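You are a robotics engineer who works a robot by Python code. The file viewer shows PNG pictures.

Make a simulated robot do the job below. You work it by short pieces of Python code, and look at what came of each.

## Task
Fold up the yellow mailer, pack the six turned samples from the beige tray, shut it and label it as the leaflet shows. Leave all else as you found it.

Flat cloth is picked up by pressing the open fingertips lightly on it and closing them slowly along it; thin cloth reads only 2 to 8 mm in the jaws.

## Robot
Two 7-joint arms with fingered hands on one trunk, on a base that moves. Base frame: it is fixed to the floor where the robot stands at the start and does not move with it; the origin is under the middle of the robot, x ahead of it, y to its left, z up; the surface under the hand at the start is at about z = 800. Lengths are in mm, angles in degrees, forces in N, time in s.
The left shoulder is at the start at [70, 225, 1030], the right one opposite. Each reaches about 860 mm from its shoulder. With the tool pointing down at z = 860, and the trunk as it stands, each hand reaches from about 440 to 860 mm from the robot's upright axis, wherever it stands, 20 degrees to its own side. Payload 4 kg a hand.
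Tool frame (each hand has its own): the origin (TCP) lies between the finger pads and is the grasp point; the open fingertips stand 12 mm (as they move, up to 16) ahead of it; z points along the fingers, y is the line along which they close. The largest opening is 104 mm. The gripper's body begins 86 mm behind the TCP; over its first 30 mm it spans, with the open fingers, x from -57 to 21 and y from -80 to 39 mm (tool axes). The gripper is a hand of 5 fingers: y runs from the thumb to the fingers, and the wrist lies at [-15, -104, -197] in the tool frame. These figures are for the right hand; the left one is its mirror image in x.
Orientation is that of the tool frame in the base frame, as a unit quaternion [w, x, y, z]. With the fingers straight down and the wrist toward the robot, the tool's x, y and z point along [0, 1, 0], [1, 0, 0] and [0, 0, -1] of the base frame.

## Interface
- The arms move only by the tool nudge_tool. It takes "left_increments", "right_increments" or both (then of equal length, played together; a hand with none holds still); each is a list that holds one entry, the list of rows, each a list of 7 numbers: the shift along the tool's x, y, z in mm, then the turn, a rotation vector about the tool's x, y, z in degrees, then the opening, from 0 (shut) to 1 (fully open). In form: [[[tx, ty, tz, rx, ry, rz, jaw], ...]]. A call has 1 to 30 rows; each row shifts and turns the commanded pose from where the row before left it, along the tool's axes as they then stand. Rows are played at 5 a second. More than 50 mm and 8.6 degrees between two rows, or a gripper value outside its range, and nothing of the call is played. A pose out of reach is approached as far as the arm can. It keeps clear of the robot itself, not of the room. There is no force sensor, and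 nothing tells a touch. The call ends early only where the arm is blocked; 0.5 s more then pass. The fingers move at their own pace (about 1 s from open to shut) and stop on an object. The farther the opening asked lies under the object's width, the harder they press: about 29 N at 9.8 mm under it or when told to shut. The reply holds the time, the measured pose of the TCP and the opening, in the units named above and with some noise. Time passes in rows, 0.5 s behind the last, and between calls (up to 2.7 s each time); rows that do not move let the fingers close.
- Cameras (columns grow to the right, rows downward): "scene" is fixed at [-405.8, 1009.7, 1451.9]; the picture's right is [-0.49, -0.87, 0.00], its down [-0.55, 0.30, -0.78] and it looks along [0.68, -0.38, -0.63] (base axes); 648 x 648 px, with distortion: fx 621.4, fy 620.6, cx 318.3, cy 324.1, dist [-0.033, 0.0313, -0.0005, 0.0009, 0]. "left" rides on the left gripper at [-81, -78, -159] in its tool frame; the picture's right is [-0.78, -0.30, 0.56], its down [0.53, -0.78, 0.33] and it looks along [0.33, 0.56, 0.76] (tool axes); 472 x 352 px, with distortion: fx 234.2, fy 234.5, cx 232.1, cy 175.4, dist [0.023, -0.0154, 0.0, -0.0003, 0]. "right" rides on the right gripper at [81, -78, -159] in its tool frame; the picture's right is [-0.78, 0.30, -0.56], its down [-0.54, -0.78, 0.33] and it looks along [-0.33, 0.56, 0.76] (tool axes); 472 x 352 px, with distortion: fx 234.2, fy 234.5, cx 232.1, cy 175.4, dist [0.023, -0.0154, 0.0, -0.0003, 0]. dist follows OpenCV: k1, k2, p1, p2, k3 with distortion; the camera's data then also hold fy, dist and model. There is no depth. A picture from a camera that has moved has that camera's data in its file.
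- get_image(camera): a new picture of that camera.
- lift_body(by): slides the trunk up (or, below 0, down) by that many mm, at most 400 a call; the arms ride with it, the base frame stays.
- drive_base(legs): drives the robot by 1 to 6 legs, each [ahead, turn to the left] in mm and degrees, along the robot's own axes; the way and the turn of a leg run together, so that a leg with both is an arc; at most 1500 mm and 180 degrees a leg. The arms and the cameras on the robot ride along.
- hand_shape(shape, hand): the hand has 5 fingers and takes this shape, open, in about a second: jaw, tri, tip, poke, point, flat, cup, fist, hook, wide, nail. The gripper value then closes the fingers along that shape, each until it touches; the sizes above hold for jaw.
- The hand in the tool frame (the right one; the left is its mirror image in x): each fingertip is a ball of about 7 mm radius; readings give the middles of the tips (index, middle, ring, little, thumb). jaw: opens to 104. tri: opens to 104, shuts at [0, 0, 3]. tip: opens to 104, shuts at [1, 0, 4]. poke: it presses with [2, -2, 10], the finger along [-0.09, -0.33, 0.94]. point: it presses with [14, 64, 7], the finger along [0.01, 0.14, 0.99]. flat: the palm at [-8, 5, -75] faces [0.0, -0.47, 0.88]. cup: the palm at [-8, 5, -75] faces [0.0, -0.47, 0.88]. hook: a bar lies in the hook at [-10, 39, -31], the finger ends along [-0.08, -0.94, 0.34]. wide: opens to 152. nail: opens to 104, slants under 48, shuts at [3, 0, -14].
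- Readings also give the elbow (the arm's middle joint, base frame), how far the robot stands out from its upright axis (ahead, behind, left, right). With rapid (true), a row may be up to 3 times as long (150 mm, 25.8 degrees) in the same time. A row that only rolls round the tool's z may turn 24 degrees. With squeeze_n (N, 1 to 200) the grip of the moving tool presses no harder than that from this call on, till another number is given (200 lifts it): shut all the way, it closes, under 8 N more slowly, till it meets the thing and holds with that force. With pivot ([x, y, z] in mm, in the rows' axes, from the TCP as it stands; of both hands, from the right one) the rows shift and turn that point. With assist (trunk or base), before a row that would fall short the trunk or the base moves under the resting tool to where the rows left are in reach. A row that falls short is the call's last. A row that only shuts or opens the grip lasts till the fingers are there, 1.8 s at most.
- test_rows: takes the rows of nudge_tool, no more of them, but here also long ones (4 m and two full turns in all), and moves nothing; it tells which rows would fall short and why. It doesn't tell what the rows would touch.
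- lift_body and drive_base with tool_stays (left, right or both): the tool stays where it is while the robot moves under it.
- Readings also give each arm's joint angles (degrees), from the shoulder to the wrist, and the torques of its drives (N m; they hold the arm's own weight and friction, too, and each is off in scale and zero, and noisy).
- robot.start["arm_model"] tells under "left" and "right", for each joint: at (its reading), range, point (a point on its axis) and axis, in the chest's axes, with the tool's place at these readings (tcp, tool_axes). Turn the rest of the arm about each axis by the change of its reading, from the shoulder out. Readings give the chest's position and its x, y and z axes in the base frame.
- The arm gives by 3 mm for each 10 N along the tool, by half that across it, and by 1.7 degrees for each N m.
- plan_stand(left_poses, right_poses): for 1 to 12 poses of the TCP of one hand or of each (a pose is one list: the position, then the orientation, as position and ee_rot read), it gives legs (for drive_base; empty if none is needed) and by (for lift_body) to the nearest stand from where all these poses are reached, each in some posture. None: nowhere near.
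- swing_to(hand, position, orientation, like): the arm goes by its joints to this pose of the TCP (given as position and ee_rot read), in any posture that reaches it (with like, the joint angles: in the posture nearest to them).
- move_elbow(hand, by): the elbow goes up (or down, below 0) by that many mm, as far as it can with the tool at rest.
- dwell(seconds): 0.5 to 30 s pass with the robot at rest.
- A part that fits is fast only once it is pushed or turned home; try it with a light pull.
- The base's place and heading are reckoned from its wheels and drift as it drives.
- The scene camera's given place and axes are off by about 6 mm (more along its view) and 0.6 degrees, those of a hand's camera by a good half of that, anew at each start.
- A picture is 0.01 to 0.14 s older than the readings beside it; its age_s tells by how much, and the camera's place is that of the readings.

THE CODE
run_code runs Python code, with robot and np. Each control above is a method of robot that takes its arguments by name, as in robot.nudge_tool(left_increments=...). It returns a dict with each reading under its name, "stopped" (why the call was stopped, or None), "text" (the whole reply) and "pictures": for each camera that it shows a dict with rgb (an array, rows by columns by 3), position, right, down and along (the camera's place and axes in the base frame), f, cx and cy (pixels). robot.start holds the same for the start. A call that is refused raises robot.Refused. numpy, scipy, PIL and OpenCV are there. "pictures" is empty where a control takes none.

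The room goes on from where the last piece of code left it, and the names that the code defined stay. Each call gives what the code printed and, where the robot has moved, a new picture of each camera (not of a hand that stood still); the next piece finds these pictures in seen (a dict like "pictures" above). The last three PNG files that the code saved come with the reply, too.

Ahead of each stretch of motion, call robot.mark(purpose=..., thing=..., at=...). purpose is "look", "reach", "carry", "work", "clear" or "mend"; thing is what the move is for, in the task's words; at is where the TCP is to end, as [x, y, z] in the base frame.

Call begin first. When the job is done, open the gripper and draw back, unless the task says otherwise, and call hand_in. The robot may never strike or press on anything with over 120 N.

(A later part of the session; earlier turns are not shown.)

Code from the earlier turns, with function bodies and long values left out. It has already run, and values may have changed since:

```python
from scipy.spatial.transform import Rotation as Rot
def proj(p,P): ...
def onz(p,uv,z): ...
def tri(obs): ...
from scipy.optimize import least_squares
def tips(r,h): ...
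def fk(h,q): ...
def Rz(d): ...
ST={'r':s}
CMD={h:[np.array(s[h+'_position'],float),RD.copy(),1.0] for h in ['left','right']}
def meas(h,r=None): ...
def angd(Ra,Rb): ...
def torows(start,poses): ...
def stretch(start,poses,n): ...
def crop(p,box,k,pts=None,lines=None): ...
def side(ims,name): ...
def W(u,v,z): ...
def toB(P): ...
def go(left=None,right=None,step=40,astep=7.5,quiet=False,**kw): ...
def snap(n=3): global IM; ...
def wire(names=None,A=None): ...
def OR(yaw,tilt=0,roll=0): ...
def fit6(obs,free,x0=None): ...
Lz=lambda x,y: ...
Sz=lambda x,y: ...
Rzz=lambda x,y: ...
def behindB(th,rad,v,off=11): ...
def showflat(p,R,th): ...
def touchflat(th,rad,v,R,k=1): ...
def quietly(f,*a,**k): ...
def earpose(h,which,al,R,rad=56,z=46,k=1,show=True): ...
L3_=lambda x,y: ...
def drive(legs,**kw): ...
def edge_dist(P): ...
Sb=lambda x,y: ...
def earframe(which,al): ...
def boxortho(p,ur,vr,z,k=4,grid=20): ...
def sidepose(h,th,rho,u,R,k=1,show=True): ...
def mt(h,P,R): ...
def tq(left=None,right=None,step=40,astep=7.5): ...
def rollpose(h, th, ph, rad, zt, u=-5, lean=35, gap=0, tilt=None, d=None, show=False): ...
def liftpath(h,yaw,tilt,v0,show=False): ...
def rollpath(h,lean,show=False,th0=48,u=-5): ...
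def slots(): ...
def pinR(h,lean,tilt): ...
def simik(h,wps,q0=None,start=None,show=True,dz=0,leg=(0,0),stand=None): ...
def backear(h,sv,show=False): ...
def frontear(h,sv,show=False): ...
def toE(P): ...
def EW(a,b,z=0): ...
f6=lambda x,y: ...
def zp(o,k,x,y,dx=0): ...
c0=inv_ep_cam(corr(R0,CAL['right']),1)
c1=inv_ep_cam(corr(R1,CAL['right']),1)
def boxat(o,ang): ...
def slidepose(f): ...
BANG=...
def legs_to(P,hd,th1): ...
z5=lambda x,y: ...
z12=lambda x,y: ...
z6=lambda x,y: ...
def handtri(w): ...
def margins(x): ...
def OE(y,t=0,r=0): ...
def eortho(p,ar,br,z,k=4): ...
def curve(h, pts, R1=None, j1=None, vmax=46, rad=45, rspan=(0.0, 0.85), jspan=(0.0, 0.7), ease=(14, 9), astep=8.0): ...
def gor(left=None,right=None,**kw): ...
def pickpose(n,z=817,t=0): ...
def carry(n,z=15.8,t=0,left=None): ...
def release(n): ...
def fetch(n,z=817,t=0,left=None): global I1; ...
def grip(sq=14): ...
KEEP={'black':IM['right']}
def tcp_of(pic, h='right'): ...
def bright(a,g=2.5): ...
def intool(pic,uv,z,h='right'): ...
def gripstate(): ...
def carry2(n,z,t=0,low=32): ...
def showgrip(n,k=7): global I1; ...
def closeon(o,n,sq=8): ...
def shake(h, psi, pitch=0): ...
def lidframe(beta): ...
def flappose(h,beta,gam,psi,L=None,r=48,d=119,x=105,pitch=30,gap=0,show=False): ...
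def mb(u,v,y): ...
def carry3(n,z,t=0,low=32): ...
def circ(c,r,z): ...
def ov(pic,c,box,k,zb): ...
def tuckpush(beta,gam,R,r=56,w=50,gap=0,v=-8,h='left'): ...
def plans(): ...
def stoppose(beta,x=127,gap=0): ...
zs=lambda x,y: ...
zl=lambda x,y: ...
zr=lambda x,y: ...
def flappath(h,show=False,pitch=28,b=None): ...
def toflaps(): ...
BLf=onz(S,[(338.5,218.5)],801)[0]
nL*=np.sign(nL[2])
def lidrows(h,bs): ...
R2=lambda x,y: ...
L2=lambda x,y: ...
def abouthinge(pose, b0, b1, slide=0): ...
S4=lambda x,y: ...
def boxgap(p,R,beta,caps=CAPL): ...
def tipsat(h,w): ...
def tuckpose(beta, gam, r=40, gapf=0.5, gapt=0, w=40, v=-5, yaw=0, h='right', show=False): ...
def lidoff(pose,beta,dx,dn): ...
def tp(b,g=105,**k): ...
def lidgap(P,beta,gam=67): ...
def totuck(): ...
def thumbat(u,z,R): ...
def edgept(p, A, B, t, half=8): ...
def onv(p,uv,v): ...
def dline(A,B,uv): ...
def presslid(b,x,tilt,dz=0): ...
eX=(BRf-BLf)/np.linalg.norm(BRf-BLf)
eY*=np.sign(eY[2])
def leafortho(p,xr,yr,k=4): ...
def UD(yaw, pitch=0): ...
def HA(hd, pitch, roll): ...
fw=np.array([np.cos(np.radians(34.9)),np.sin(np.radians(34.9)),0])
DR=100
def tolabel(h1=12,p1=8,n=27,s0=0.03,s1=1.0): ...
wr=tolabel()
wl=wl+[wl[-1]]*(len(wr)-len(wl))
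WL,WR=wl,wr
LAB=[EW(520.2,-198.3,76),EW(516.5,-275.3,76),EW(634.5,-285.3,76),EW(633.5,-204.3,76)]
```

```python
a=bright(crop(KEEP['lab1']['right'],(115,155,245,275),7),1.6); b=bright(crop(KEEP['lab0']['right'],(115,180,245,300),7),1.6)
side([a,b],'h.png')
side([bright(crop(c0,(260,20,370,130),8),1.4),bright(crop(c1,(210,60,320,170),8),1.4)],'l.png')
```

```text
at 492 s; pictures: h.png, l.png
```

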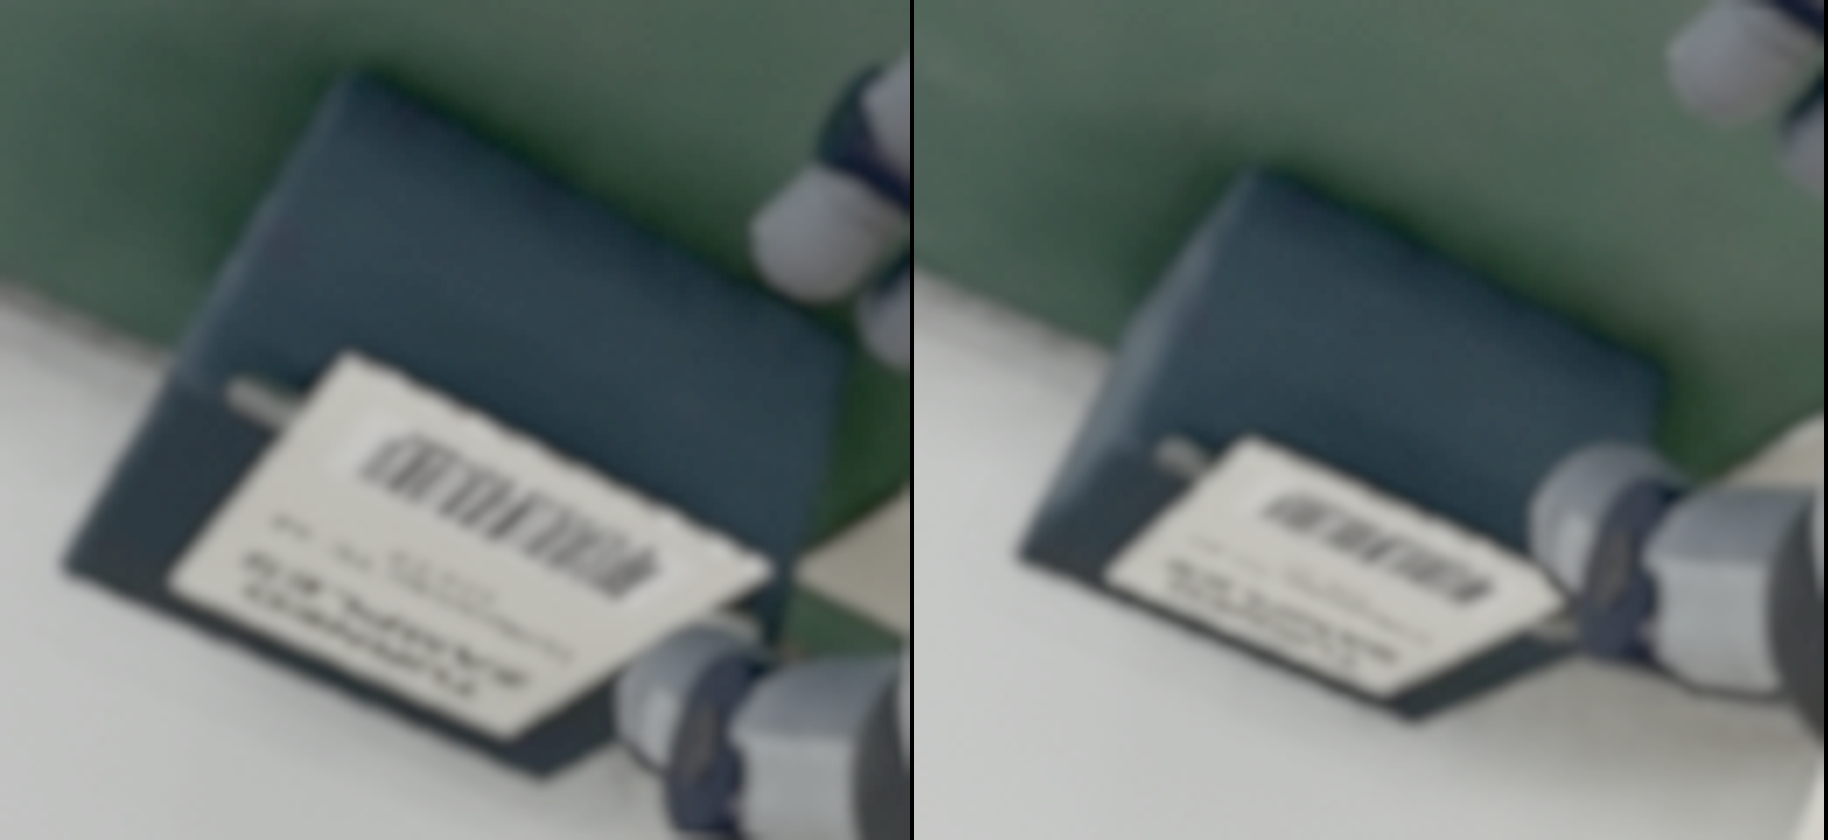

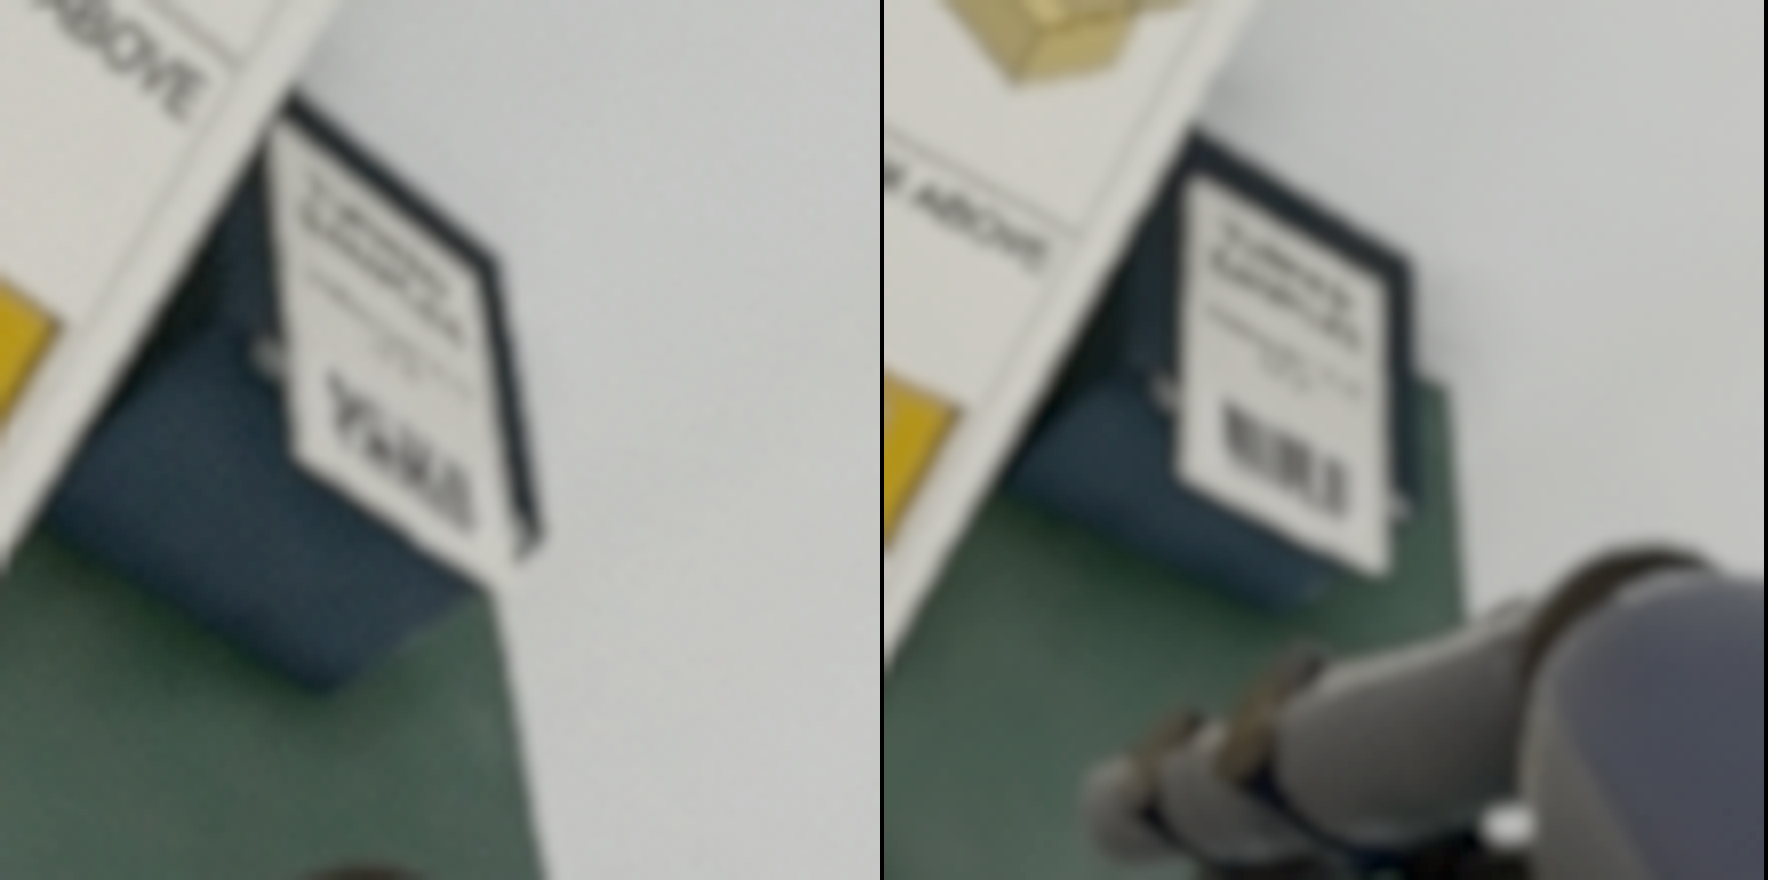

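```python
z1=lambda x,y: zp((115,155),7,x,y); z0=lambda x,y: zp((115,180),7,x,y,914); za=lambda x,y: zp((260,20),8,x,y); zb=lambda x,y: zp((210,60),8,x,y,884)
P1,P0=KEEP['lab1']['right'],KEEP['lab0']['right']
OB=[(P1,0,dict(nr=z1(346,349),nl=z1(775,566),fl=z1(512,742),fr=z1(164,586),br=z1(352,68),bl=z1(852,345),tr=z1(60,570),tl=z1(543,780),sr=z1(226,391))),
    (P0,1,dict(nr=z0(1246,433),fl=z0(1382,697),fr=z0(1102,576),nl=z0(1583,590),br=z0(1252,170),bl=z0(1665,372),tr=z0(1014,556),tl=z0(1416,723),sr=z0(1156,452))),
    (c0,2,dict(nl=za(292,460),fl=za(268,110),fr=za(477,273),br=za(328,698),tr=za(499,254))),
    (c1,2,dict(nl=zb(1175,474),nr=zb(1391,580),fl=zb(1184,171),fr=zb(1387,277),br=zb(1296,614),tr=zb(1414,256),tl=zb(1193,127)))]
def lpts(x):
    a,b,z,yaw,L,Wd,ov,Wb,Db,hb=x[:10]; R=Rz(yaw); o=EW(a,b,0)
    D=dict(nl=[0,Wd/2,z],nr=[0,-Wd/2,z],fl=[L,Wd/2,z],fr=[L,-Wd/2,z],br=[ov,-Wb/2,0],bl=[ov,Wb/2,0],tr=[ov+Db,-Wb/2,hb],tl=[ov+Db,Wb/2,hb])
    return {k:o+R@v for k,v in D.items()}
def res(x):
    D=lpts(x); r=[]
    for p,g,o in OB:
        off=np.zeros(3) if g==0 else x[10+3*(g-1):13+3*(g-1)]
        for k,uv in o.items():
            if k in D: r+=list((proj(p,D[k]+off)[0]-uv)*(0.3 if (k=='nl' and g==1) else 1))
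    return np.r_[r,x[10:13]/3,x[13:16]/4]
o=least_squares(res,np.r_[518,-237,76,17,116,78,28,110,100,74,np.zeros(6)+1e-3],loss='soft_l1'); XL=o.x; print(XL.round(1),np.abs(o.fun).max().round(2),o.fun.std().round(2))
J=o.jac; print(np.sqrt(np.diag(np.linalg.inv(J.T@J))*0.25).round(1))
print(toE(tri([(P1,OB[0][2]['sr']),(P0,OB[1][2]['sr'])])[0]),toE(onz(P1,OB[0][2]['sr'],800+XL[2]-2)))
```

```text
[ 5.237e+02 -2.380e+02  7.330e+01  1.790e+01  1.194e+02  7.950e+01
  3.490e+01  1.163e+02  1.055e+02  7.190e+01  1.000e+00  2.000e-01
  1.600e+00 -3.800e+00 -5.800e+00 -6.000e-01] 5.93 1.07
[1.3 0.4 0.7 0.2 1.  0.6 1.2 0.7 1.7 0.7 1.2 0.7 0.6 1.8 1.2 1. ]
[ 545.28811784 -290.061315     76.26912052] [[ 555.40379609 -289.76106745   71.29243879]]
at 492 s; pictures: none, as the robot has not moved
```

```python
print(res(XL).round(1).tolist())
LY=17.9; lf=np.array([np.cos(np.radians(LY)),np.sin(np.radians(LY)),0]); LN=EW(523.5,-238,74.5)
RP=UD(LY,1)
wr=curve('right',[LN-38*lf+[0,0,3],LN+9*lf],RP,34/104,vmax=22,rad=25,rspan=(0,0.7),ease=(9,5))
print(tq(right=wr,step=49.5,astep=8.5),[toE(w[0]).round().tolist() for w in wr])
robot.mark(purpose='reach',thing='label on its dispenser',at=wr[-1][0].round(1).tolist())
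gor(right=wr)
snap(6); KEEP['lab2']=dict(IM); print(toE(meas('right')[0]),toE(tips(ST['r'],'right')).round(1))
D=lpts(XL); LAB=[D[k] for k in ['nl','nr','fr','fl']]
side([bright(crop(IM['right'],(80,100,320,300),5,lines=[LAB+LAB[:1],[D['br'],D['bl']]]),1.5)],'h.png')
side([crop(IM['scene'],(410,60,530,160),8)],'s.png')
```

```text
[-0.4, 0.2, 0.8, 0.4, -0.7, -1.2, -0.3, -0.7, 0.5, 0.3, -0.0, -0.1, -0.1, -0.2, 0.3, 0.0, -0.4, 0.6, 0.1, -0.8, -0.4, -0.4, 0.1, 0.1, 0.7, -0.4, 0.1, -0.0, 0.1, 0.4, 0.1, 0.2, 0.9, 0.2, -0.5, -0.1, -1.1, 0.0, -0.0, -0.3, -0.1, 0.6, 1.8, 0.7, 0.4, -0.3, 1.3, -0.3, -0.5, 0.2, -1.5, -0.4, 0.5, 0.2, -5.9, -4.2, 0.3, 0.1, 0.5, -1.0, -1.5, -0.1]
(7, ['every row is in reach']) [[454.0, -232.0, 100.0], [466.0, -234.0, 92.0], [484.0, -236.0, 82.0], [505.0, -237.0, 76.0], [519.0, -238.0, 75.0], [528.0, -238.0, 75.0], [532.0, -238.0, 74.0]]
right box [ 109.7 -746.7   74.2] err [ 0.   0.5 -0.3] [-0.1 -0.  -0.4] w 34.6 q [24, 41, 31, 43, 52, -45, 134] tq [9.77, 14.69, 3.55, 6.96, 0.51, 0.53, -0.15]
[ 532.36954852 -237.80877665   74.2       ] [[ 535.1 -243.5   49.3]
 [ 535.5 -227.5   50.4]
 [ 533.5 -210.3   48.7]
 [ 521.3 -193.5   47.7]
 [ 535.2 -238.2   99. ]]
at 494 s; pictures: scene, right, h.png, s.png
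```

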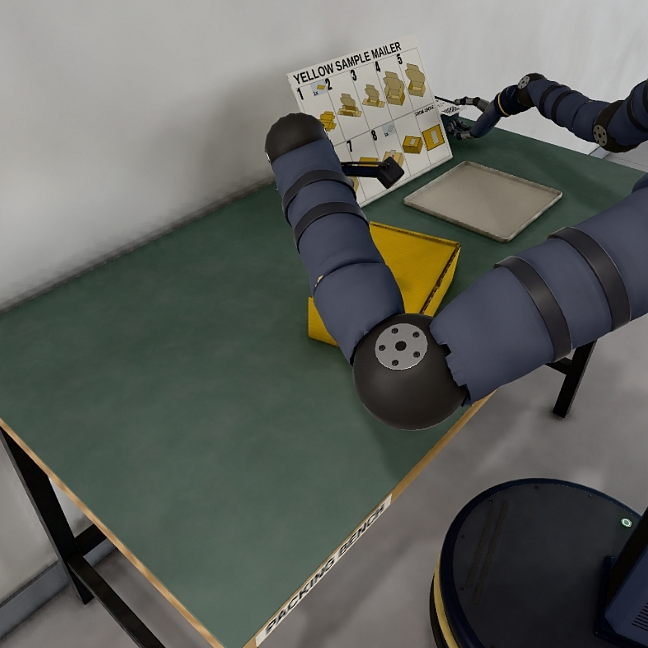

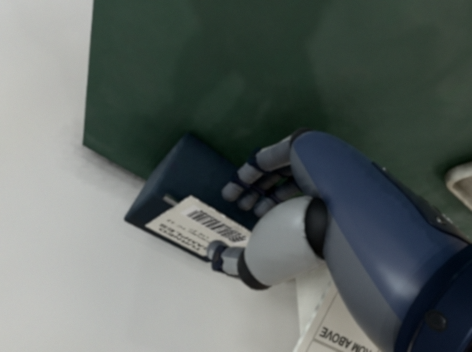

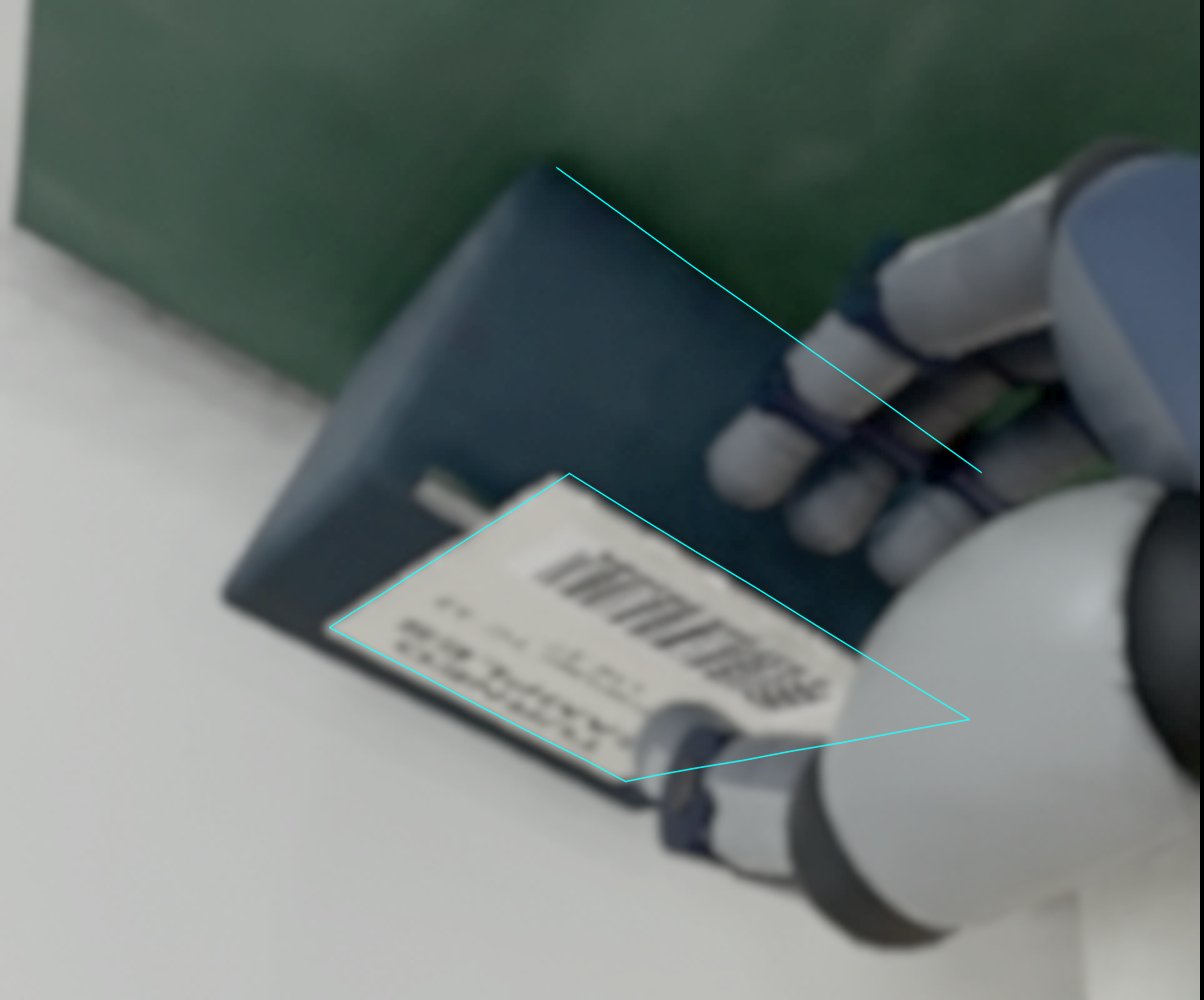

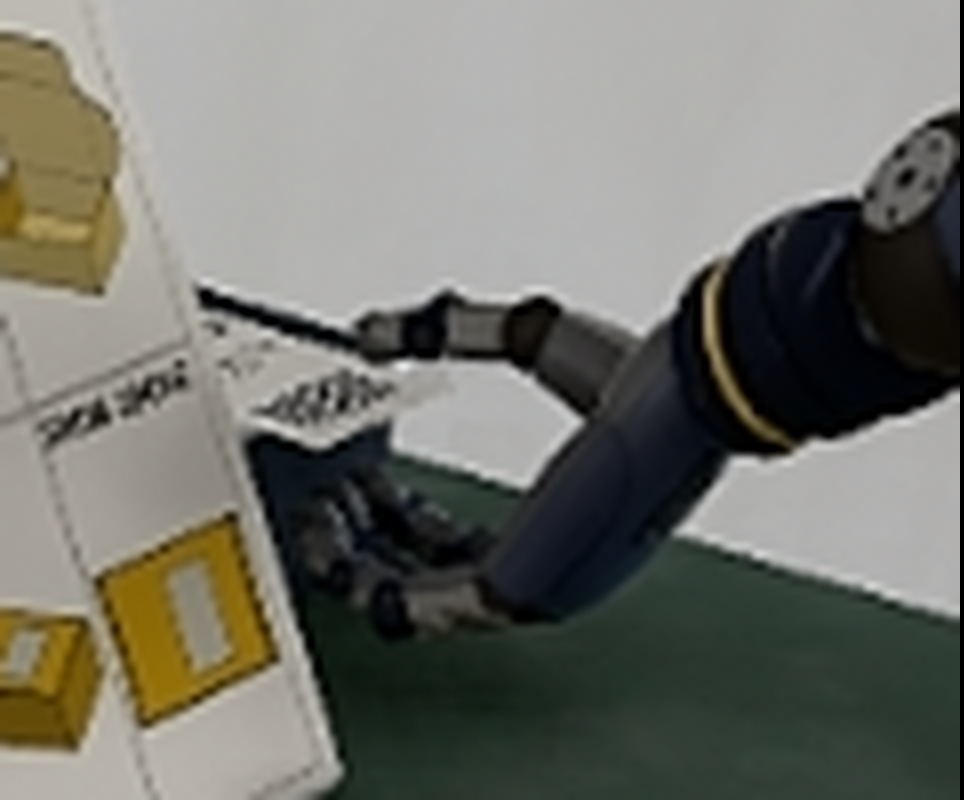

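```python
z2=lambda x,y: zp((80,100),5,x,y)
OB[3][2].pop('tl',None)
OB2=[(KEEP['lab2']['right'],0,dict(nr=z2(554,471),fr=z2(320,628),tr=z2(218,598),br=z2(545,158),fl=z2(622,784)))]
OB=OB[:4]+OB2
o=least_squares(res,XL,loss='soft_l1'); XL=o.x; print(XL.round(1).tolist(),res(XL).round(1).tolist()[-16:])
D=lpts(XL); p,R=meas('right')
for k in ['nl','nr','fl','fr']: print(k,((D[k]-p)@R).round(1))
print(toE(tri([(OB2[0][0],z2(554,471)),(P1,OB[0][2]['nr']),(P0,OB[1][2]['nr'])])[0]))
```

```text
[523.7, -238.9, 73.8, 18.0, 119.5, 80.4, 35.0, 118.3, 108.3, 71.4, 1.4, 1.6, 0.9, -5.1, -4.6, -0.7] [0.9, 0.2, 0.5, -0.1, 1.1, 0.1, 0.4, 0.9, 0.3, -0.3, 0.5, 0.5, 0.3, -1.3, -1.1, -0.2]
nl [-38.7   0.5  -8.9]
nr [41.7  0.6 -8.2]
fl [-39.7  -1.5 110.5]
fr [ 40.7  -1.4 111.2]
[ 526.73099388 -277.75024649   71.63554638]
at 494 s; pictures: none, as the robot has not moved
```

```python
p,R,j=CMD['right']
robot.mark(purpose='reach',thing='label on its dispenser (pinch its free end)',at=p.round(1).tolist())
go(right=[(p+1.5*lf,R,12/104),(p+1.5*lf,R,0.0)])
r_pinch=ST['r']; print(np.array(ST['r']['right_fingertips']))
snap(4); KEEP['lab3']=dict(IM)
side([bright(crop(IM['right'],(80,100,320,300),5,lines=[LAB+LAB[:1],[D['br'],D['bl']]]),1.5)],'h.png')
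side([crop(IM['scene'],(410,60,530,160),8)],'s.png')
```

```text
right box [ 111.5 -748.1   72.7] err [ 0.4 -0.4 -1.8] [-0.1  0.2 -0.3] w 0.0 q [24, 41, 31, 43, 52, -44, 134] tq [9.66, 14.42, 3.54, 6.35, 0.6, 0.48, -0.24]
[[  6.8   2.6   4.4]
 [-10.8   1.6   4. ]
 [-27.5   2.4   1. ]
 [-42.5   2.4 -11.8]
 [  0.5  -8.3   2.6]]
at 496 s; pictures: scene, right, h.png, s.png
```

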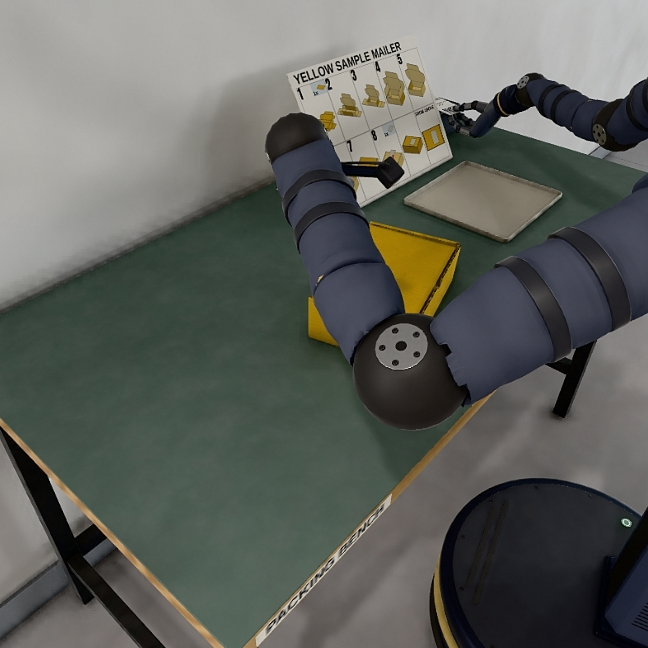

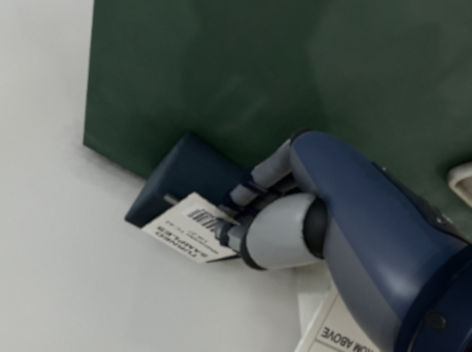

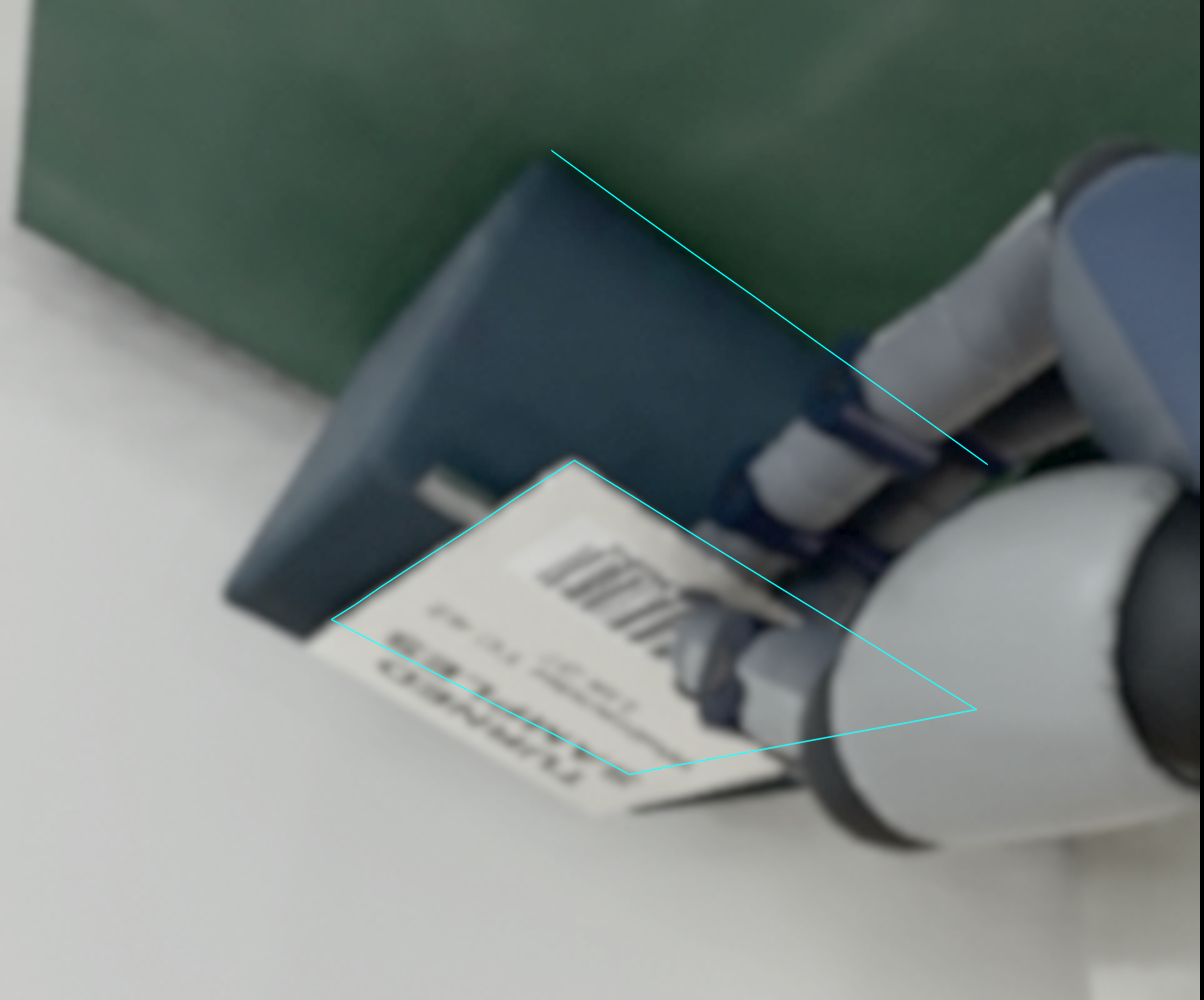

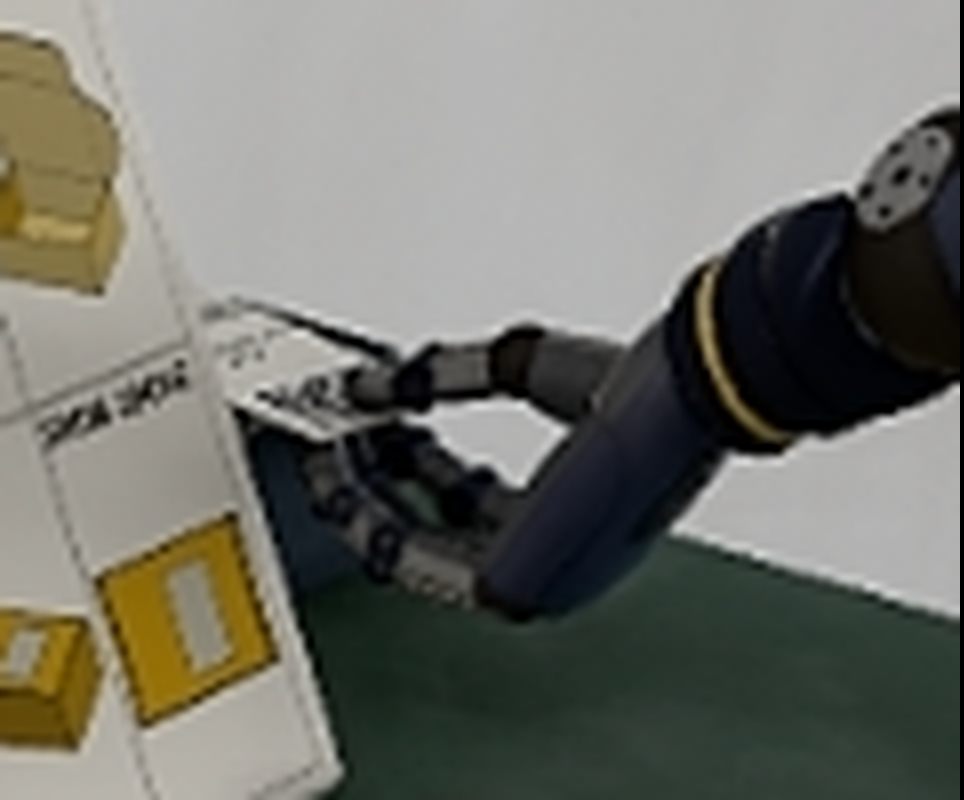

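```python
LL,LW=119.5,80.2
def labT(x):
    # near edge's middle and axes of the label in the tool frame
    R=Rot.from_euler('xyz',x[3:6],degrees=True).as_matrix(); o=np.array(x[:3])
    return o,R
def labC(x):
    o,R=labT(x); return dict(nl=o+R@[-LW/2,0,0],nr=o+R@[LW/2,0,0],fl=o+R@[-LW/2,0,LL],fr=o+R@[LW/2,0,LL])
def toolcam(p,h='right'):
    # the picture's camera put into the tool frame
    P,R=meas(h); q=dict(p); q['position']=(p['position']-P)@R
    for k in ['right','down','along']: q[k]=p[k]@R
    return q
tc=toolcam(KEEP['lab3']['right']); print(tc['position'])
ob=dict(nr=z2(573,457),fr=z2(300,647),fl=z2(600,818))
def res3(x):
    D=labC(x); r=[]
    for k,uv in ob.items(): r+=list(proj(tc,D[k])[0]-uv)
    for A_,B_,uv in [('nr','nl',z2(700,541)),('fl','nl',z2(780,778))]:
        a,b=proj(tc,[D[A_],D[B_]]); d=(b-a)/np.linalg.norm(b-a); r.append(np.cross(d,uv-a))
    o,R=labT(x); r.append((np.array([0,-3,3.5])-o)@R[:,1]*2)
    return np.array(r)
o=least_squares(res3,[1,-1,-10,8,0,0]); XH=o.x; print(XH.round(1),o.fun.round(1))
def placepose(theta,u_far=58.5,v=-19,gap=0,x=None):
    # label with its far edge on the lid, sloping up toward the hand by theta
    o,Rl=labT(XH if x is None else x); Rw=UD(BANG,theta); R=Rw@Rl.T
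    far=W(u_far,v,81.8+gap); return (far-R@(o+Rl@[0,0,LL]),R,0.0)
pp=placepose(16); print(toB(pp[0]),toB(pp[0]+pp[1]@[-15,-104,-197]))
def carrylab():
    pe,Re,_=placepose(16,gap=32,u_far=52)
    return curve('right',[EW(505,-237,98),EW(375,-222,140),EW(325,130,170),pe],Re,0.0,vmax=44,rad=70,rspan=(0.25,0.95),ease=(6,9))
wr=carrylab(); print(len(wr),tq(right=wr+[pp],step=49.5,astep=8.5))
simik('right',wr[3::3]+wr[-1:]+[pp])
```

```text
[  81.44535876  -73.99282429 -155.43187567]
[ -0.3  -1.7 -10.3   5.4   0.7   2.9] [ 0.2 -0.2  0.  -0.   0.1  0.3 -0.4  0.4  0.1]
[-47.45191293 -19.25556818 109.38559702] [-193.50285768   -1.5354072   277.3293895 ]
24 (25, ["right hand would fall short: row 17, 18, 19, 20, 21, 22, 23, 24, 25 (row 17: the arm would meet the robot's body; short by 20.0 mm and 1.0 degrees; another posture of the arm reaches the last pose; with assist the robot looks for a place from which the rows are in reach)"])
tcp [61.0, -730.0, 104.0] e 0.0 q [19, 30, 52, 65, 37, -62, 133] elb [-284.0, -396.0, 175.0] wr [-121.0, -657.0, 212.0] sw 561
tcp [-29.0, -657.0, 141.0] e 0.0 q [22, 12, 73, 98, 25, -88, 125] elb [-264.0, -304.0, 139.0] wr [-210.0, -588.0, 253.0] sw 449
tcp [-18.0, -530.0, 154.0] e 0.0 q [21, -5, 65, 120, 16, -95, 129] elb [-262.0, -207.0, 128.0] wr [-195.0, -472.0, 277.0] sw 356
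tcp [-2.0, -403.0, 164.0] e 0.0 q [10, -14, 43, 134, 7, -95, 144] elb [-319.0, -150.0, 117.0] wr [-174.0, -355.0, 299.0] sw 288
tcp [-6.0, -276.0, 164.0] e 0.0 q [-3, -19, 14, 141, -9, -94, 159] elb [-382.0, -113.0, 119.0] wr [-171.0, -238.0, 310.0] sw 250
tcp [-29.0, -151.0, 153.0] e 6.4 q [-14, -22, -15, 141, -30, -91, 171] elb [-442.0, -88.0, 134.0] wr [-187.0, -123.0, 308.0] sw 255
tcp [-50.0, -42.0, 143.0] e 59.1 q [-20, -22, -33, 132, -45, -89, 171] elb [-477.0, -83.0, 145.0] wr [-206.0, -31.0, 287.0] sw 298
tcp [-54.0, -19.0, 141.0] e 70.9 q [-21, -22, -36, 129, -47, -89, 171] elb [-481.0, -82.0, 146.0] wr [-210.0, -13.0, 282.0] sw 310
tcp [-47.0, -19.0, 109.0] e 73.5 q [-23, -22, -32, 126, -45, -82, 171] elb [-491.0, -83.0, 149.0] wr [-205.0, -16.0, 250.0] sw 327
at 496 s; pictures: scene
```

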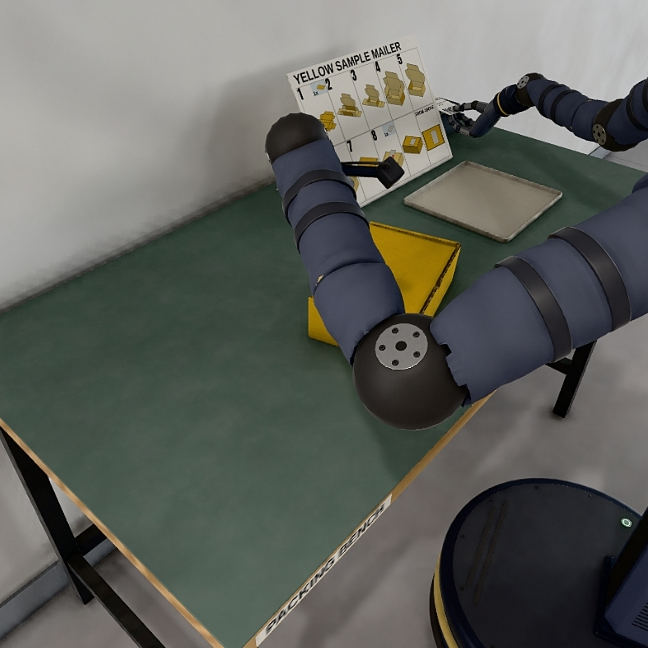

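```python
r=ST['r']; Rc=np.array(r['chest axes']).T; pc=np.array(r['chest position'])
RG=np.array(robot.start['arm_model']['right']['range'])
def fkw(q,h='right',pc_=None,Rc_=None):
    o=fk(h,q); Rc_=Rc if Rc_ is None else Rc_; pc_=pc if pc_ is None else pc_
    return Rc_@o[0]+pc_,Rc_@o[1],o[2]@Rc_.T+pc_
print(fkw(np.array(r['right_joint angles']))[0],meas('right')[0])
def posture(pose,q3,seed,pc_=None,Rc_=None):
    def rs(x):
        q=np.r_[x[:2],q3,x[2:]]; p,R,_=fkw(q,'right',pc_,Rc_); return np.r_[p-pose[0],np.degrees(Rot.from_matrix(R@pose[1].T).as_rotvec())*3]
    o=least_squares(rs,seed); return np.r_[o.x[:2],q3,o.x[2:]],np.abs(o.fun).max()
for q3 in range(-100,-20,10):
    q,e=posture(pp,q3,[20,10,120,-20,-80,220]); f=q.copy(); f[4]+=180; f[5]*=-1; f[6]-=180
    print(q.round().astype(int).tolist(),round(e,1),'flip',f[4:].round().tolist(),'elbow',toB(fkw(q)[2][3]).round().tolist())
```

```text
[782.31538191 -41.94107251 873.30888163] [783.4 -41.5 872.7]
[63, 18, -100, 126, 28, -102, 284] 0.0 flip [208.0, 102.0, 104.0] elbow [-105.0, -299.0, 283.0]
[51, 19, -90, 126, 21, -107, 273] 0.0 flip [201.0, 107.0, 93.0] elbow [-139.0, -304.0, 234.0]
[40, 18, -80, 126, 12, -110, 261] 0.0 flip [192.0, 110.0, 81.0] elbow [-180.0, -299.0, 189.0]
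[28, 15, -70, 126, 2, -112, 248] 0.0 flip [182.0, 112.0, 68.0] elbow [-228.0, -283.0, 151.0]
[16, 9, -60, 126, -10, -111, 234] 0.0 flip [170.0, 111.0, 54.0] elbow [-285.0, -253.0, 121.0]
[4, 1, -50, 126, -22, -106, 218] 0.0 flip [158.0, 106.0, 38.0] elbow [-352.0, -205.0, 105.0]
[-10, -13, -40, 126, -35, -96, 199] 0.0 flip [145.0, 96.0, 19.0] elbow [-427.0, -129.0, 117.0]
[-47, -59, -30, 126, -52, -55, 158] 0.0 flip [128.0, 55.0, -22.0] elbow [-494.0, 71.0, 310.0]
at 496 s; pictures: none, as the robot has not moved
```

```python
fw=Rc[:,0].copy(); fw[2]=0
for back,dz,turn in [(100,0,0),(140,0,0),(100,100,0),(140,60,0),(140,0,-15),(100,0,15)]:
    Rc2=Rz(turn)@Rc; pc2=pc-back*(Rz(turn/2)@fw)+[0,0,dz]
    shl=Rc2@[70,225,0]+pc2
    print('back',back,'dz',dz,'turn',turn,'left reach',np.linalg.norm(W(51,119,264)-shl).round(),np.linalg.norm(W(0,100,270)-shl).round())
    for q3 in range(-90,-20,15):
        q,e=posture(pp,q3,[20,10,120,-20,-80,220],pc2,Rc2); f=q.copy(); f[4]+=180; f[5]*=-1; f[6]-=180
        print('  ',q.round().astype(int).tolist(),round(e,1),'flip',f[4:].round().tolist(),'elbow',toB(fkw(q,'right',pc2,Rc2)[2][3]).round().tolist())
```

```text
back 100 dz 0 turn 0 left reach 575.0 531.0
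   [62, 20, -90, 111, 30, -92, 268] 0.0 flip [210.0, 92.0, 88.0] elbow [-208.0, -312.0, 285.0]
   [48, 18, -75, 111, 20, -98, 255] 0.0 flip [200.0, 98.0, 75.0] elbow [-248.0, -302.0, 223.0]
   [34, 13, -60, 111, 8, -102, 239] 0.0 flip [188.0, 102.0, 59.0] elbow [-299.0, -272.0, 168.0]
   [20, 2, -45, 111, -8, -102, 220] 0.0 flip [172.0, 102.0, 40.0] elbow [-363.0, -214.0, 127.0]
   [7, -15, -30, 111, -26, -95, 198] 0.0 flip [154.0, 95.0, 18.0] elbow [-435.0, -120.0, 122.0]
back 140 dz 0 turn 0 left reach 613.0 568.0
   [65, 19, -90, 104, 33, -86, 264] 0.0 flip [213.0, 86.0, 84.0] elbow [-240.0, -308.0, 299.0]
   [52, 18, -75, 104, 24, -93, 252] 0.0 flip [204.0, 93.0, 72.0] elbow [-273.0, -299.0, 239.0]
   [39, 13, -60, 104, 12, -97, 239] 0.0 flip [192.0, 97.0, 59.0] elbow [-316.0, -272.0, 185.0]
   [26, 3, -45, 104, -2, -99, 222] 0.0 flip [178.0, 99.0, 42.0] elbow [-369.0, -220.0, 143.0]
   [15, -12, -30, 104, -19, -95, 202] 0.0 flip [161.0, 95.0, 22.0] elbow [-428.0, -140.0, 128.0]
back 100 dz 100 turn 0 left reach 612.0 569.0
   [49, 19, -90, 99, 18, -82, 264] 0.0 flip [198.0, 82.0, 84.0] elbow [-247.0, -304.0, 324.0]
   [36, 17, -75, 99, 9, -85, 252] 0.0 flip [189.0, 85.0, 72.0] elbow [-293.0, -296.0, 278.0]
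   [24, 12, -60, 99, -1, -86, 238] 0.0 flip [179.0, 86.0, 58.0] elbow [-346.0, -269.0, 239.0]
   [12, 3, -45, 99, -12, -84, 223] 0.0 flip [168.0, 84.0, 43.0] elbow [-404.0, -221.0, 214.0]
   [2, -10, -30, 99, -24, -78, 205] 0.0 flip [156.0, 78.0, 25.0] elbow [-459.0, -148.0, 211.0]
back 140 dz 60 turn 0 left reach 632.0 588.0
   [57, 18, -90, 98, 26, -81, 262] 0.0 flip [206.0, 81.0, 82.0] elbow [-259.0, -302.0, 320.0]
   [45, 17, -75, 98, 17, -86, 251] 0.0 flip [197.0, 86.0, 71.0] elbow [-298.0, -294.0, 269.0]
   [33, 12, -60, 98, 6, -89, 237] 0.0 flip [186.0, 89.0, 57.0] elbow [-343.0, -268.0, 224.0]
   [21, 3, -45, 98, -6, -89, 222] 0.0 flip [174.0, 89.0, 42.0] elbow [-395.0, -221.0, 190.0]
   [11, -10, -30, 98, -19, -85, 205] 0.0 flip [161.0, 85.0, 25.0] elbow [-448.0, -150.0, 179.0]
back 140 dz 0 turn -15 left reach 558.0 513.0
   [65, 5, -90, 93, 34, -82, 253] 0.0 flip [214.0, 82.0, 73.0] elbow [-301.0, -293.0, 291.0]
   [51, 3, -75, 93, 22, -88, 240] 0.0 flip [202.0, 88.0, 60.0] elbow [-336.0, -273.0, 228.0]
   [37, -3, -60, 93, 7, -92, 225] 0.0 flip [187.0, 92.0, 45.0] elbow [-378.0, -230.0, 178.0]
   [24, -13, -45, 93, -9, -92, 208] 0.0 flip [171.0, 92.0, 28.0] elbow [-426.0, -162.0, 148.0]
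   [12, -28, -30, 93, -27, -86, 189] 0.0 flip [153.0, 86.0, 9.0] elbow [-470.0, -72.0, 156.0]
back 100 dz 0 turn 15 left reach 631.0 585.0
   [61, 35, -90, 121, 30, -96, 278] 0.0 flip [210.0, 96.0, 98.0] elbow [-148.0, -308.0, 297.0]
   [47, 34, -75, 121, 23, -101, 267] 0.0 flip [203.0, 101.0, 87.0] elbow [-182.0, -310.0, 244.0]
   [34, 29, -60, 121, 13, -105, 254] 0.0 flip [193.0, 105.0, 74.0] elbow [-226.0, -298.0, 191.0]
   [21, 20, -45, 121, 0, -107, 238] 0.0 flip [180.0, 107.0, 58.0] elbow [-286.0, -266.0, 143.0]
   [8, 4, -30, 121, -16, -104, 216] 0.0 flip [164.0, 104.0, 36.0] elbow [-364.0, -199.0, 109.0]
at 496 s; pictures: none, as the robot has not moved
```

```python
AX=np.array([0,104,197.])/np.hypot(104,197); WRI=np.array([-15,-104,-197.])
def toHA(R):
    a=R@AX; hd=np.degrees(np.arctan2(a[1],a[0])); pt=-np.degrees(np.arcsin(a[2])); R0=HA(hd,pt,0)
    return hd,pt,np.degrees(Rot.from_matrix(R@R0.T).as_rotvec()@a)%360
def rollcarry(start,end,via,n=30,dh=0,dp=0,s=(0.08,0.95)):
    # the wrist runs on a smooth way; the hand rolls a full turn about its own axis
    w0=start[0]+start[1]@WRI; w1=end[0]+end[1]@WRI; h0,p0,r0=toHA(start[1]); h1,p1,r1=toHA(end[1]); r1-=360
    P=[w0]+via+[w1]; out=[]
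    k=np.arange(n); w=np.minimum(np.minimum(0.3*1.6**k,0.25*1.6**k[::-1]),1); T=np.cumsum(w)/w.sum()
    from math import comb
    m=len(P)-1; bz=lambda t: sum(comb(m,i)*t**i*(1-t)**(m-i)*P[i] for i in range(m+1))
    for t in T:
        f=np.clip((t-s[0])/(s[1]-s[0]),0,1); b=np.sin(np.pi*t)
        R=HA(h0+(h1-h0)*t+dh*b,p0+(p1-p0)*t+dp*b,r0+(r1-r0)*f); out.append((bz(t)-R@WRI,R,0.0))
    return out
def tq2(right,off=np.zeros(3),pre=[],**kw):
    seq=pre+[(p+off,R,j) for p,R,j in right]
    if len(seq)>30: seq=stretch(CMD['right'],seq,30)
    r=robot.test_rows(right_increments=[torows(CMD['right'],seq)],**kw); return [l for l in r['text'].split('\n') if 'fingertips' not in l]
def leafgap(P):
    q=P-BLf; x=q@eX; y=q@eY; return np.linalg.norm([x-np.clip(x,0,426),y-np.clip(y,0,303),max(q@nL,0)])
def showpath(ws,k=2):
    D=labC(XH)
    for p,R,j in ws[::k]+ws[-1:]:
        Q=[p+R@v for v in list(D.values())+[np.array([81,-78,-159.]),np.array([-40,30,-50.])]]
        print('tcp',toE(p).round().astype(int).tolist(),'tip',toE((Q[2]+Q[3])/2).round().astype(int).tolist(),'cam',toE(Q[4]).round().astype(int).tolist(),'wr',toE(p+R@WRI).round().astype(int).tolist(),'low',round(min(q[2] for q in Q)-800),'leaf',round(min(leafgap(q) for q in Q)))
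pre=placepose(16,gap=35,u_far=55)
out1=curve('right',[EW(512,-238,92),EW(478,-238,118)],UD(LY,4),0.0,vmax=25,rad=20,ease=(6,10))
st=(out1[-1][0]-100*fw,out1[-1][1],0.0)
ws=rollcarry(st,pre,[EW(130,-200,330),EW(150,150,380),EW(40,380,350)],dp=-8)
showpath(ws); print(max(angd(a[1],b[1]) for a,b in zip(ws,ws[1:])),max(np.linalg.norm(a[0]-b[0]) for a,b in zip(ws,ws[1:])))
wd=(pp[0]+Rz(BANG)@[-45,0,15],pp[1],0.2)
print(tq2(ws+[pp,wd],off=100*fw,pre=out1[-1:]))
simik('right',ws[2::4]+[pre,pp,wd],start=st,leg=(-100,0))
```

```text
tcp [379, -261, 122] tip [488, -267, 128] cam [223, -337, 211] wr [190, -240, 240] low 96 leaf 88
tcp [370, -245, 140] tip [479, -249, 146] cam [214, -323, 228] wr [180, -227, 256] low 114 leaf 83
tcp [361, -205, 171] tip [468, -184, 175] cam [222, -282, 283] wr [166, -191, 281] low 134 leaf 81
tcp [353, -148, 198] tip [450, -97, 186] cam [234, -203, 341] wr [155, -143, 301] low 160 leaf 100
tcp [345, -78, 218] tip [424, -12, 179] cam [234, -96, 377] wr [145, -85, 318] low 145 leaf 124
tcp [333, -1, 229] tip [394, 60, 161] cam [218, 22, 385] wr [135, -20, 332] low 130 leaf 146
tcp [317, 77, 232] tip [364, 117, 141] cam [187, 130, 366] wr [124, 48, 341] low 121 leaf 162
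tcp [298, 150, 228] tip [340, 159, 127] cam [146, 215, 330] wr [113, 116, 347] low 124 leaf 176
tcp [277, 217, 218] tip [324, 194, 122] cam [103, 269, 289] wr [100, 181, 349] low 107 leaf 187
tcp [255, 274, 207] tip [316, 230, 127] cam [68, 292, 257] wr [86, 241, 349] low 100 leaf 197
tcp [235, 322, 194] tip [315, 273, 138] cam [48, 294, 241] wr [72, 295, 345] low 106 leaf 205
tcp [218, 361, 182] tip [315, 326, 147] cam [48, 289, 245] wr [60, 339, 338] low 120 leaf 220
tcp [204, 392, 170] tip [311, 385, 147] cam [66, 291, 263] wr [49, 373, 330] low 132 leaf 228
tcp [194, 415, 157] tip [298, 441, 133] cam [96, 308, 287] wr [43, 394, 319] low 133 leaf 248
tcp [188, 421, 147] tip [291, 449, 120] cam [94, 314, 280] wr [41, 400, 314] low 120 leaf 252
tcp [187, 422, 144] tip [289, 450, 117] cam [94, 315, 278] wr [41, 401, 312] low 117 leaf 252
16.08059073798093 39.75543137041363
['every row is in reach']
tcp [-49.0, -711.0, 140.0] e 0.0 q [14, 32, 48, 76, 39, -68, 144] elb [-410.0, -406.0, 174.0] wr [-228.0, -643.0, 257.0] sw 530
tcp [-39.0, -613.0, 198.0] e 0.0 q [13, 23, 47, 99, 27, -73, 101] elb [-410.0, -358.0, 145.0] wr [-229.0, -556.0, 301.0] sw 446
tcp [-21.0, -466.0, 229.0] e 0.0 q [-1, 32, 25, 119, 21, -65, 74] elb [-473.0, -399.0, 158.0] wr [-217.0, -432.0, 332.0] sw 361
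tcp [-15.0, -311.0, 228.0] e 0.0 q [10, 49, -10, 130, 10, -69, 49] elb [-432.0, -464.0, 221.0] wr [-203.0, -296.0, 347.0] sw 307
tcp [-24.0, -180.0, 207.0] e 0.0 q [40, 44, -52, 130, 10, -81, 6] elb [-319.0, -437.0, 253.0] wr [-196.0, -168.0, 349.0] sw 308
tcp [-37.0, -86.0, 182.0] e 0.0 q [66, 32, -84, 123, 25, -88, -34] elb [-222.0, -375.0, 318.0] wr [-196.0, -66.0, 339.0] sw 342
tcp [-46.0, -28.0, 157.0] e 0.0 q [82, 20, -104, 116, 43, -87, -79] elb [-175.0, -311.0, 385.0] wr [-198.0, -8.0, 320.0] sw 375
tcp [-51.0, -19.0, 144.0] e 0.0 q [81, 19, -104, 114, 44, -86, -80] elb [-174.0, -304.0, 378.0] wr [-197.0, -1.0, 313.0] sw 381
tcp [-47.0, -19.0, 109.0] e 0.0 q [76, 19, -104, 111, 39, -84, -81] elb [-180.0, -303.0, 349.0] wr [-194.0, -1.0, 278.0] sw 396
tcp [-92.0, -19.0, 124.0] e 0.0 q [76, 18, -105, 119, 39, -90, -75] elb [-178.0, -300.0, 352.0] wr [-239.0, -1.0, 293.0] sw 358
at 496 s; pictures: scene
```

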